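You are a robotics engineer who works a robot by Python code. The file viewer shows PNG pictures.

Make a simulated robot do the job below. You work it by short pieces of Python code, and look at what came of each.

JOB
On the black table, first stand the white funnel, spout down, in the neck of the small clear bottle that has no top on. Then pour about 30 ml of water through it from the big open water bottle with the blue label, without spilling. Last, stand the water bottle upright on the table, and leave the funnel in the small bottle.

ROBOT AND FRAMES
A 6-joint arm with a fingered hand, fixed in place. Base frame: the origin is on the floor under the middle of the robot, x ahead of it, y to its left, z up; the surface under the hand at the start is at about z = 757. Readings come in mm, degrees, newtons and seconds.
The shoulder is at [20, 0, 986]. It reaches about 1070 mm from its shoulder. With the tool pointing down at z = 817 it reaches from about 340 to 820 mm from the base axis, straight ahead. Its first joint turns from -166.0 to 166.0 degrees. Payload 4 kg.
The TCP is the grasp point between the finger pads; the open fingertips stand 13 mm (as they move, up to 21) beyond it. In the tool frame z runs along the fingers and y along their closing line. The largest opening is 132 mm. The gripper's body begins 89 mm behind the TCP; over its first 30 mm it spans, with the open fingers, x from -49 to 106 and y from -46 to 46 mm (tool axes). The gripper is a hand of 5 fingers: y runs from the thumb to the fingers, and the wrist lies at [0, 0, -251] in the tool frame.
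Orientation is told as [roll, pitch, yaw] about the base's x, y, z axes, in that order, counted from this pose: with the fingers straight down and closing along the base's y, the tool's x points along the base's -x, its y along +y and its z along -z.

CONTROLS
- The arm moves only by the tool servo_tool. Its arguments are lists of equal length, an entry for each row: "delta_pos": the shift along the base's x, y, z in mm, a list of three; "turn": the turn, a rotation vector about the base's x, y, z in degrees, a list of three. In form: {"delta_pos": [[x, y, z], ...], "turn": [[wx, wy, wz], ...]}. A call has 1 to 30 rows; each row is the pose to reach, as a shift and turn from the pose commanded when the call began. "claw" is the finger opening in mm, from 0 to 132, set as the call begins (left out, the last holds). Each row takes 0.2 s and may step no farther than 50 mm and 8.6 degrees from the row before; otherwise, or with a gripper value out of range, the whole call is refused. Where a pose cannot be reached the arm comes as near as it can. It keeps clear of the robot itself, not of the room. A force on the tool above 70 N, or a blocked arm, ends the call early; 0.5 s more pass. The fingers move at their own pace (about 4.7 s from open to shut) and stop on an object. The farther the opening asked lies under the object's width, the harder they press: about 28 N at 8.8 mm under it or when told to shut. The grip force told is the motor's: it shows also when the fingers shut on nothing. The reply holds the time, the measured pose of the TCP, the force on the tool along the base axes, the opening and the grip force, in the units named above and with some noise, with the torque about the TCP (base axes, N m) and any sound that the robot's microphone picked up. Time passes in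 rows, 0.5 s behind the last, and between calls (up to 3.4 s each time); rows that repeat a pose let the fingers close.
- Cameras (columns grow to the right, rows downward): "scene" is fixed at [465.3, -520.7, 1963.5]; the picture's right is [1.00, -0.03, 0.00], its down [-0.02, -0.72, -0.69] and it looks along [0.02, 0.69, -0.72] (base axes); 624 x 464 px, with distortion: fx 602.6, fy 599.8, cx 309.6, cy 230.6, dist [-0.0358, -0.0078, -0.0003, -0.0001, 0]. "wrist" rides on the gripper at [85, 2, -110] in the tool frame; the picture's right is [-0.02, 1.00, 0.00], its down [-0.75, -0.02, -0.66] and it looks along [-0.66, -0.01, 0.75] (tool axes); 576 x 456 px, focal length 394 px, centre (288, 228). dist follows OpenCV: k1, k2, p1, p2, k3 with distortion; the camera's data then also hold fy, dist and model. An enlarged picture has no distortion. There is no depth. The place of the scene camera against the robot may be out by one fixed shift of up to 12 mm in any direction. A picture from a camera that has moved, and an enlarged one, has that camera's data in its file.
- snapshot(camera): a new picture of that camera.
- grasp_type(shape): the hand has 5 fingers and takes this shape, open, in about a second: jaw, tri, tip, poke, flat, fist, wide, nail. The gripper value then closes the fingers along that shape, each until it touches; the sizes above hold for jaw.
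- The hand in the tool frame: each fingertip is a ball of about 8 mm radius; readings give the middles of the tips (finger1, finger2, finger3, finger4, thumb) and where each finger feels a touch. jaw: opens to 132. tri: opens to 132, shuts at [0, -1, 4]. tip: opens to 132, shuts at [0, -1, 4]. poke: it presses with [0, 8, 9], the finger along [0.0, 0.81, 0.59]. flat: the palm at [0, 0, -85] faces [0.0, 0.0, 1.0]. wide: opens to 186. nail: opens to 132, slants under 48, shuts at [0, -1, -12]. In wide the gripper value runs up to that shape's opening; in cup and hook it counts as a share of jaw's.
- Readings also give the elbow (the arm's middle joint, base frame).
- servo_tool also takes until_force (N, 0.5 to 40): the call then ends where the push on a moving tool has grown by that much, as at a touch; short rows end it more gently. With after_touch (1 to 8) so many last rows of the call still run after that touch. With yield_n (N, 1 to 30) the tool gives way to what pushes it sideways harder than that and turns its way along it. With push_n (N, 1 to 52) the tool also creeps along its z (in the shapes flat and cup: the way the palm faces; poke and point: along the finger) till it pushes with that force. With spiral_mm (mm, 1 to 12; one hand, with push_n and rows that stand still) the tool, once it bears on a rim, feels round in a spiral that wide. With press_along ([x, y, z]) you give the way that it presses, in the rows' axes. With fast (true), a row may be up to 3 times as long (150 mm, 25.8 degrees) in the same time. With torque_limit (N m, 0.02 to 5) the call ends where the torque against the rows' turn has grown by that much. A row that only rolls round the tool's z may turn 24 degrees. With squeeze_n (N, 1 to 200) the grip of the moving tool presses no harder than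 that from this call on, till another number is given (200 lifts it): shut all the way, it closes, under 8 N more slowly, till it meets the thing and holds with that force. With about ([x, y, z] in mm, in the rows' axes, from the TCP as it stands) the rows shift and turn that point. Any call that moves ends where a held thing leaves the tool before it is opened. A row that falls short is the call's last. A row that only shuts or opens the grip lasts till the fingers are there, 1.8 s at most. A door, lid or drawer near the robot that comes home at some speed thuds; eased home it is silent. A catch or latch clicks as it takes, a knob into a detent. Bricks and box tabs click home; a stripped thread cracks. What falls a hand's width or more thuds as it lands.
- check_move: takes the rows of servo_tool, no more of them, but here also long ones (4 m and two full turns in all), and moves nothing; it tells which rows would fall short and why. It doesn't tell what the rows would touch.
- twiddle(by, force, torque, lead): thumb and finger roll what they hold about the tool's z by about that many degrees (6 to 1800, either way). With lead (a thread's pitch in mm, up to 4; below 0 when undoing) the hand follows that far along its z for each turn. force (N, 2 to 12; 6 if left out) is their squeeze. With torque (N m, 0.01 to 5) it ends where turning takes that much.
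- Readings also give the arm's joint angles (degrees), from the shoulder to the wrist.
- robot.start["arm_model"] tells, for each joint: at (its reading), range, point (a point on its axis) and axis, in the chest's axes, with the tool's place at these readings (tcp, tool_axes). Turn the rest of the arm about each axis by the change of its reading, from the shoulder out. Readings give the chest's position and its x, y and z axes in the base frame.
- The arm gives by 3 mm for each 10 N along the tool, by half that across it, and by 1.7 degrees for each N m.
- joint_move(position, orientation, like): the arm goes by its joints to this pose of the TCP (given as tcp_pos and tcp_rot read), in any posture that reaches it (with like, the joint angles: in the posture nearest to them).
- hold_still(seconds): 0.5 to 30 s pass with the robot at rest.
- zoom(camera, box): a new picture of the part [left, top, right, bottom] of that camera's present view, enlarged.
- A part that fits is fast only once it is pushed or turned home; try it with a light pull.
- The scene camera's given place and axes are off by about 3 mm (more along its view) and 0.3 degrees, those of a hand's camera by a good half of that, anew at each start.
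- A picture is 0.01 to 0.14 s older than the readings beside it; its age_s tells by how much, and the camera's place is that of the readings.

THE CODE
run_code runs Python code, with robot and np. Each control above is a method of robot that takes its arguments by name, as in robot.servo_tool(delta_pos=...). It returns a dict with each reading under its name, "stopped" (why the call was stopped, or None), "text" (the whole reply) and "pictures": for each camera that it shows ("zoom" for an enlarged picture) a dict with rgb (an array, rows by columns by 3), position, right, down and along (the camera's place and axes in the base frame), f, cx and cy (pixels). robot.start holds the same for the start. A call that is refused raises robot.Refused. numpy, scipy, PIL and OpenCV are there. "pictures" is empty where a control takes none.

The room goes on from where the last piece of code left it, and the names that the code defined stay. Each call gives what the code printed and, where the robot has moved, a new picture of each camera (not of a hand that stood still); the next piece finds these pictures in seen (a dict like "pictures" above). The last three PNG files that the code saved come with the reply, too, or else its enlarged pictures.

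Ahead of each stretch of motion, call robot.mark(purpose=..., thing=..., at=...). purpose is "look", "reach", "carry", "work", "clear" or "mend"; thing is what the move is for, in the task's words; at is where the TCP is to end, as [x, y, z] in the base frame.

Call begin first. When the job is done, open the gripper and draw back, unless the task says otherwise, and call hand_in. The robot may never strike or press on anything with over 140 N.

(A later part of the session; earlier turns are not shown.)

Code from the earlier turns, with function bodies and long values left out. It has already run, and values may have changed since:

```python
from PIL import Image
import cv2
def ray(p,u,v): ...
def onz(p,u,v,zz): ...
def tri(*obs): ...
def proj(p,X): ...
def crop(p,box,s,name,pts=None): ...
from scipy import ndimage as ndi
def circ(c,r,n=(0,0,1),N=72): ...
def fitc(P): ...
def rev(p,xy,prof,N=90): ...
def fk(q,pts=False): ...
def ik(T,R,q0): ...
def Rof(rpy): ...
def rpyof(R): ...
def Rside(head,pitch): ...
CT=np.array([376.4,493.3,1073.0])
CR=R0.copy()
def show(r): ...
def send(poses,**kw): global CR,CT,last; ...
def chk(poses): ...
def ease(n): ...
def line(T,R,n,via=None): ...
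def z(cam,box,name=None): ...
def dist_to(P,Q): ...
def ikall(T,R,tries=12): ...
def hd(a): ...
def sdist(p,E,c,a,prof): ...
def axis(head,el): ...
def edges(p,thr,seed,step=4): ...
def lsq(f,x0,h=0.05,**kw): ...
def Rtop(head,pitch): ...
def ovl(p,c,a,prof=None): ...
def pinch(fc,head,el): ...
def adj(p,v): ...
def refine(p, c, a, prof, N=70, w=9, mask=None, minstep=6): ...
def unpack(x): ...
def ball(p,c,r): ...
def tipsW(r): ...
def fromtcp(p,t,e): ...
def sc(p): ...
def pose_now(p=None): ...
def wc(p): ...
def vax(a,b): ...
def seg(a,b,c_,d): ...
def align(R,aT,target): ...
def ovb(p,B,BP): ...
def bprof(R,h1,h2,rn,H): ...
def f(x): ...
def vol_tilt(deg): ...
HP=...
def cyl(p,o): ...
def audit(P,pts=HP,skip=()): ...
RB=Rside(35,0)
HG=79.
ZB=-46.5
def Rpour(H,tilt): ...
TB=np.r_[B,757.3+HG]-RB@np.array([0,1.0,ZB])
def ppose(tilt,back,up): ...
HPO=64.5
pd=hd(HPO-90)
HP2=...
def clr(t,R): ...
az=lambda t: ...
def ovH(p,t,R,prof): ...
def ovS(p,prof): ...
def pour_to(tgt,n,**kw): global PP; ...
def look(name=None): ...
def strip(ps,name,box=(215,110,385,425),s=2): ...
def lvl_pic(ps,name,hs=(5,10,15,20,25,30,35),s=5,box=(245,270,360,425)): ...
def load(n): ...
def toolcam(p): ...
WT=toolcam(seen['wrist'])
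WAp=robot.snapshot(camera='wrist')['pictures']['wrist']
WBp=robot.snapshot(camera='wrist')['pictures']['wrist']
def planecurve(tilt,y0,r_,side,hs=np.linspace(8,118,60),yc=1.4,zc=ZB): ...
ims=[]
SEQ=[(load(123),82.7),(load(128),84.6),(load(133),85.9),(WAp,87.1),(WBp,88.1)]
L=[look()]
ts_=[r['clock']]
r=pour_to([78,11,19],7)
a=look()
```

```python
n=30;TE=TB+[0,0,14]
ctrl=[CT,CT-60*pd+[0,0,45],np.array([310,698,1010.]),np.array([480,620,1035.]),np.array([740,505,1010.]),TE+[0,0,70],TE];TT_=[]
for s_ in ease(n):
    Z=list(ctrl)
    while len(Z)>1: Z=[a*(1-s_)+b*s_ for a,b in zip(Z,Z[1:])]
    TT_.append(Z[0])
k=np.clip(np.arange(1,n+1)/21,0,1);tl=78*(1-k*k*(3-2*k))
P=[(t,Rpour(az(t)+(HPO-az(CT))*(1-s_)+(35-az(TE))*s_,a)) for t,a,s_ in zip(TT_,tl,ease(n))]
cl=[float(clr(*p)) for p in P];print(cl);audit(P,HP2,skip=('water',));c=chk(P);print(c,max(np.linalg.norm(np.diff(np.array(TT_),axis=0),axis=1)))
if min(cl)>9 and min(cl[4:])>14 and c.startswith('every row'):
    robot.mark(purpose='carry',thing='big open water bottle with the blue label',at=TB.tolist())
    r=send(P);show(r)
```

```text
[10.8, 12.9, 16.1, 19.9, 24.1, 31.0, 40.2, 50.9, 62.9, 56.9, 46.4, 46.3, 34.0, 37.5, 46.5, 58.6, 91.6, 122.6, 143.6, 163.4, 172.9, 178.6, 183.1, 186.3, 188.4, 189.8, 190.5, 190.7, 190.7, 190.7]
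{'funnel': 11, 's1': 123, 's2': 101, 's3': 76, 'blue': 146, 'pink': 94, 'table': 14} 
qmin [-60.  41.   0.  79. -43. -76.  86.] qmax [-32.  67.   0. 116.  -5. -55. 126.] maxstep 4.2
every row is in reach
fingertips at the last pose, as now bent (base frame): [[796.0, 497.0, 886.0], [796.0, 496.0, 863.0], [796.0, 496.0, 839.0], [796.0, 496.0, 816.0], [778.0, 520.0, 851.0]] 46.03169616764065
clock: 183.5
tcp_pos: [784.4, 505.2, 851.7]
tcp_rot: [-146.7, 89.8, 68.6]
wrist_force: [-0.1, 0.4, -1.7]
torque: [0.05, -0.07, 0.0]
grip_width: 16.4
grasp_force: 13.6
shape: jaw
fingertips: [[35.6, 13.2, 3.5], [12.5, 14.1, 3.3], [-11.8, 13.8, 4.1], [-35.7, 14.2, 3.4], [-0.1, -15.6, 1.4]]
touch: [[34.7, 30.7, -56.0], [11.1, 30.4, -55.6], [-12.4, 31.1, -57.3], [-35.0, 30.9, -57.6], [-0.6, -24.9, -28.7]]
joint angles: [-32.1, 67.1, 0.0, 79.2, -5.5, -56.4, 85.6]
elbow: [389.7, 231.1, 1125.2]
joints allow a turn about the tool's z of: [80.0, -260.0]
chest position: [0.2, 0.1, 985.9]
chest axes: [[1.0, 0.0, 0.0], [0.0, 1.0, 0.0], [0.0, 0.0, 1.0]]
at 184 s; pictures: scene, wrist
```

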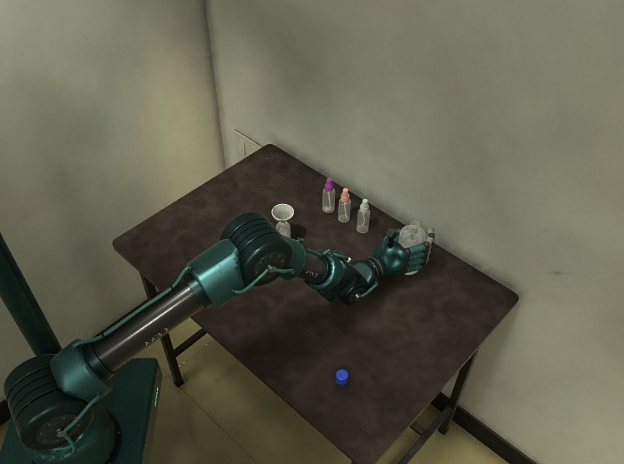

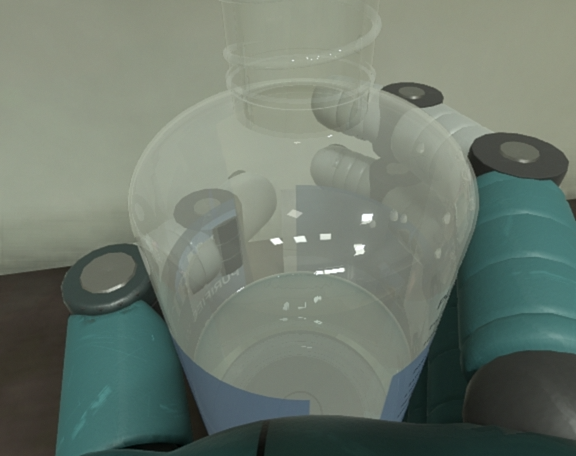

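```python
hs=np.arange(45,75,0.1);vv=proj(WT,np.c_[hs-HG,np.full(len(hs),1.4),np.full(len(hs),ZB+30.8)])[:,1]
h0,h1=[hs[np.argmin(abs(vv-v))] for v in (254,272.5)];print(h0,h1,(h0-h1)*np.pi*30.7**2/1000)
robot.mark(purpose='carry',thing='big open water bottle with the blue label',at=TB.tolist())
r=send([(TE-[0,0,d],CR) for d in (2,5.5,9,11.5,13,14,14.8,15.3)],until_force=3.0);show(r)
```

```text
70.10000000000036 61.20000000000023 26.35218497472881
clock: 185.3
tcp_pos: [785.3, 505.4, 835.4]
tcp_rot: [-139.7, 89.8, 75.6]
wrist_force: [1.1, -0.3, -0.7]
torque: [0.0, -0.04, 0.0]
grip_width: 16.4
grasp_force: 14.4
shape: jaw
fingertips: [[35.6, 13.2, 3.5], [12.5, 14.1, 3.3], [-11.8, 13.8, 4.1], [-35.7, 14.2, 3.4], [-0.1, -15.6, 1.4]]
touch: [[35.1, 31.4, -55.2], [11.3, 30.6, -55.6], [-12.3, 31.2, -57.0], [-35.3, 31.3, -57.0], [-0.9, -25.1, -28.0]]
joint angles: [-32.1, 68.6, 0.0, 78.5, -5.7, -57.1, 85.4]
elbow: [392.6, 233.4, 1113.0]
joints allow a turn about the tool's z of: [80.0, -260.0]
chest position: [0.2, 0.1, 985.9]
chest axes: [[1.0, 0.0, 0.0], [0.0, 1.0, 0.0], [0.0, 0.0, 1.0]]
at 185 s; pictures: scene, wrist
```

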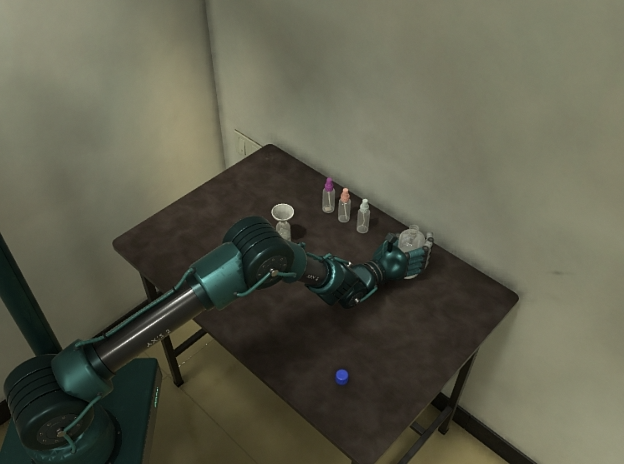

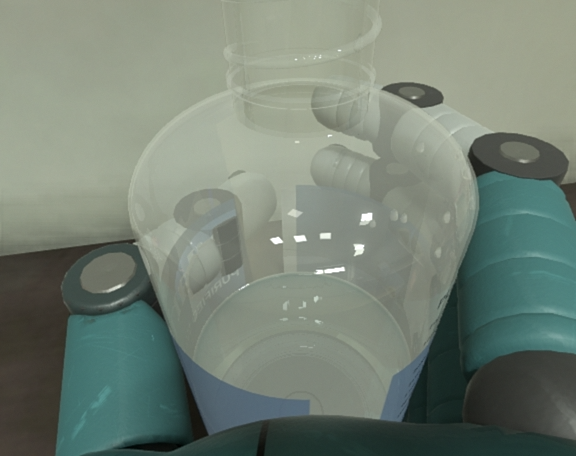

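```python
TX=TB-150*RB[:,2]+[0,0,90]
robot.mark(purpose='clear',thing='big open water bottle with the blue label',at=TX.tolist())
r=send([(CT,CR)]*7,claw=100);print(r['grip_width'],r['fingertips'],r.get('touch'))
ft=np.array(r['fingertips'])
if ft[:4,1].min()>50 and ft[4,1]<-50:
    P=line(TX,Rside(35,12),13,via=[TB-120*RB[:,2]+[0,0,4]]);audit(P,HP[[0,1,2,6,7,8,9,10]])
    r=send(P);show(r)
```

```text
98.4 [[34.9, 57.6, 5.3], [11.7, 58.2, 5.0], [-12.4, 58.2, 4.9], [-34.9, 57.9, 5.3], [0.0, -59.9, 3.0]] None
{'funnel': 185, 'water': -11, 's1': 203, 's2': 145, 's3': 80, 'blue': 118, 'pink': 301, 'table': -2} 
qmin [-32.  43.   0.  80.  -8. -62.  82.] qmax [-31.  68.   0. 113.  -5. -54.  85.] maxstep 4.7
clock: 192.1
tcp_pos: [661.2, 419.3, 926.4]
tcp_rot: [0.1, 78.2, -145.0]
wrist_force: [0.7, 0.0, -0.2]
torque: [-0.01, 0.04, -0.01]
grip_width: 98.4
grasp_force: 0.2
shape: jaw
fingertips: [[34.9, 57.6, 5.3], [11.7, 58.2, 5.0], [-12.4, 58.2, 4.9], [-34.9, 57.9, 5.3], [0.0, -59.9, 3.0]]
joint angles: [-31.5, 43.3, 0.0, 113.2, -5.9, -54.6, 84.5]
elbow: [308.0, 178.7, 1287.0]
joints allow a turn about the tool's z of: [90.0, -250.0]
chest position: [0.2, 0.1, 985.9]
chest axes: [[1.0, 0.0, 0.0], [0.0, 1.0, 0.0], [0.0, 0.0, 1.0]]
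at 192 s; pictures: scene, wrist
```

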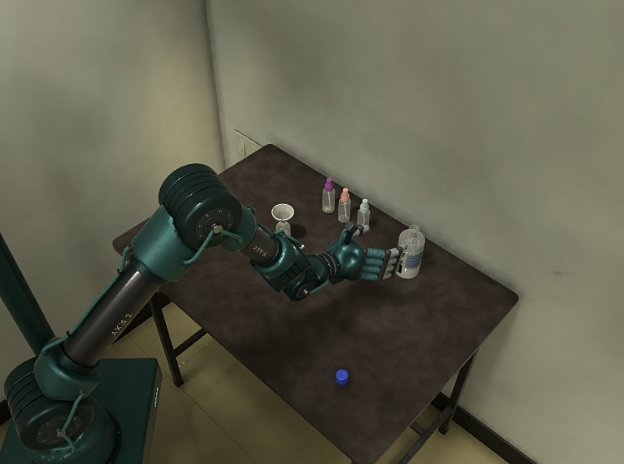

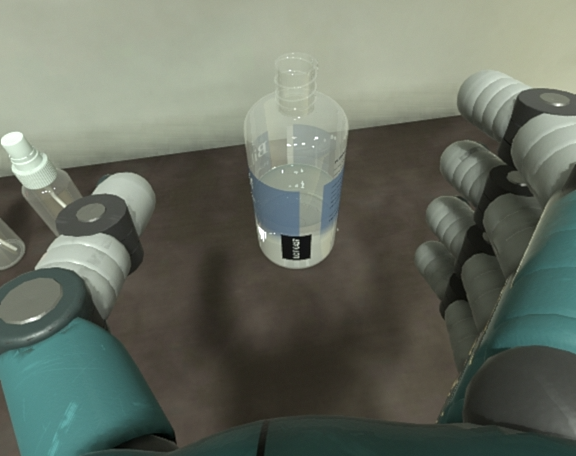

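```python
z('scene',[235,170,345,255],'c1.png');wz=z('wrist',[170,40,420,280],'c2.png')
Image.fromarray(a['rgb']).save('c3.png')
```

```text
at 192 s; pictures: c1.png, c2.png, c3.png
```

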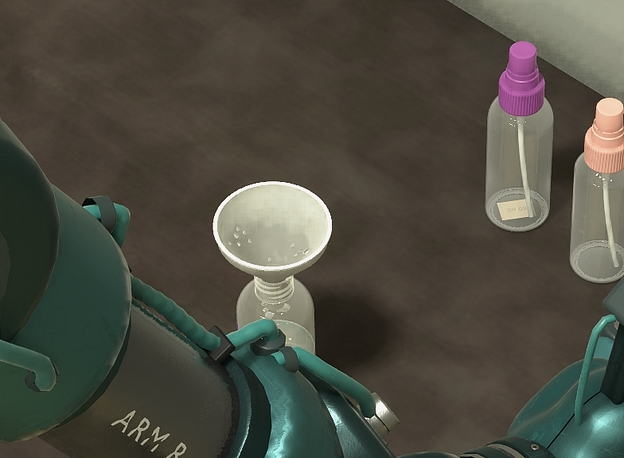

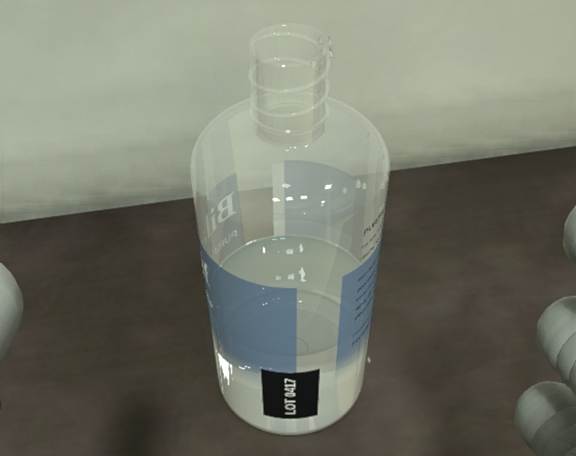

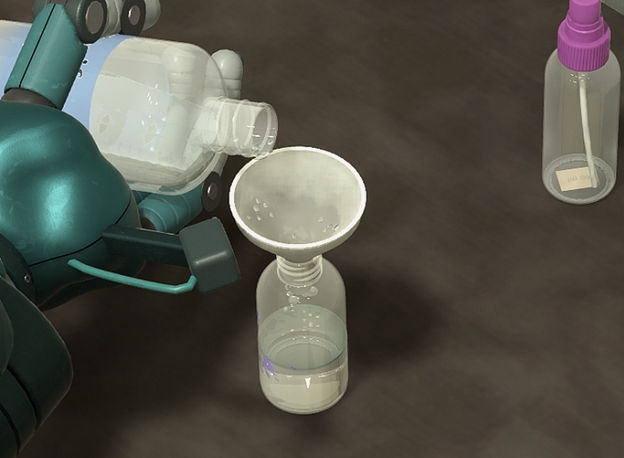

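Request:
hand_in()

```text
Handed in.
```

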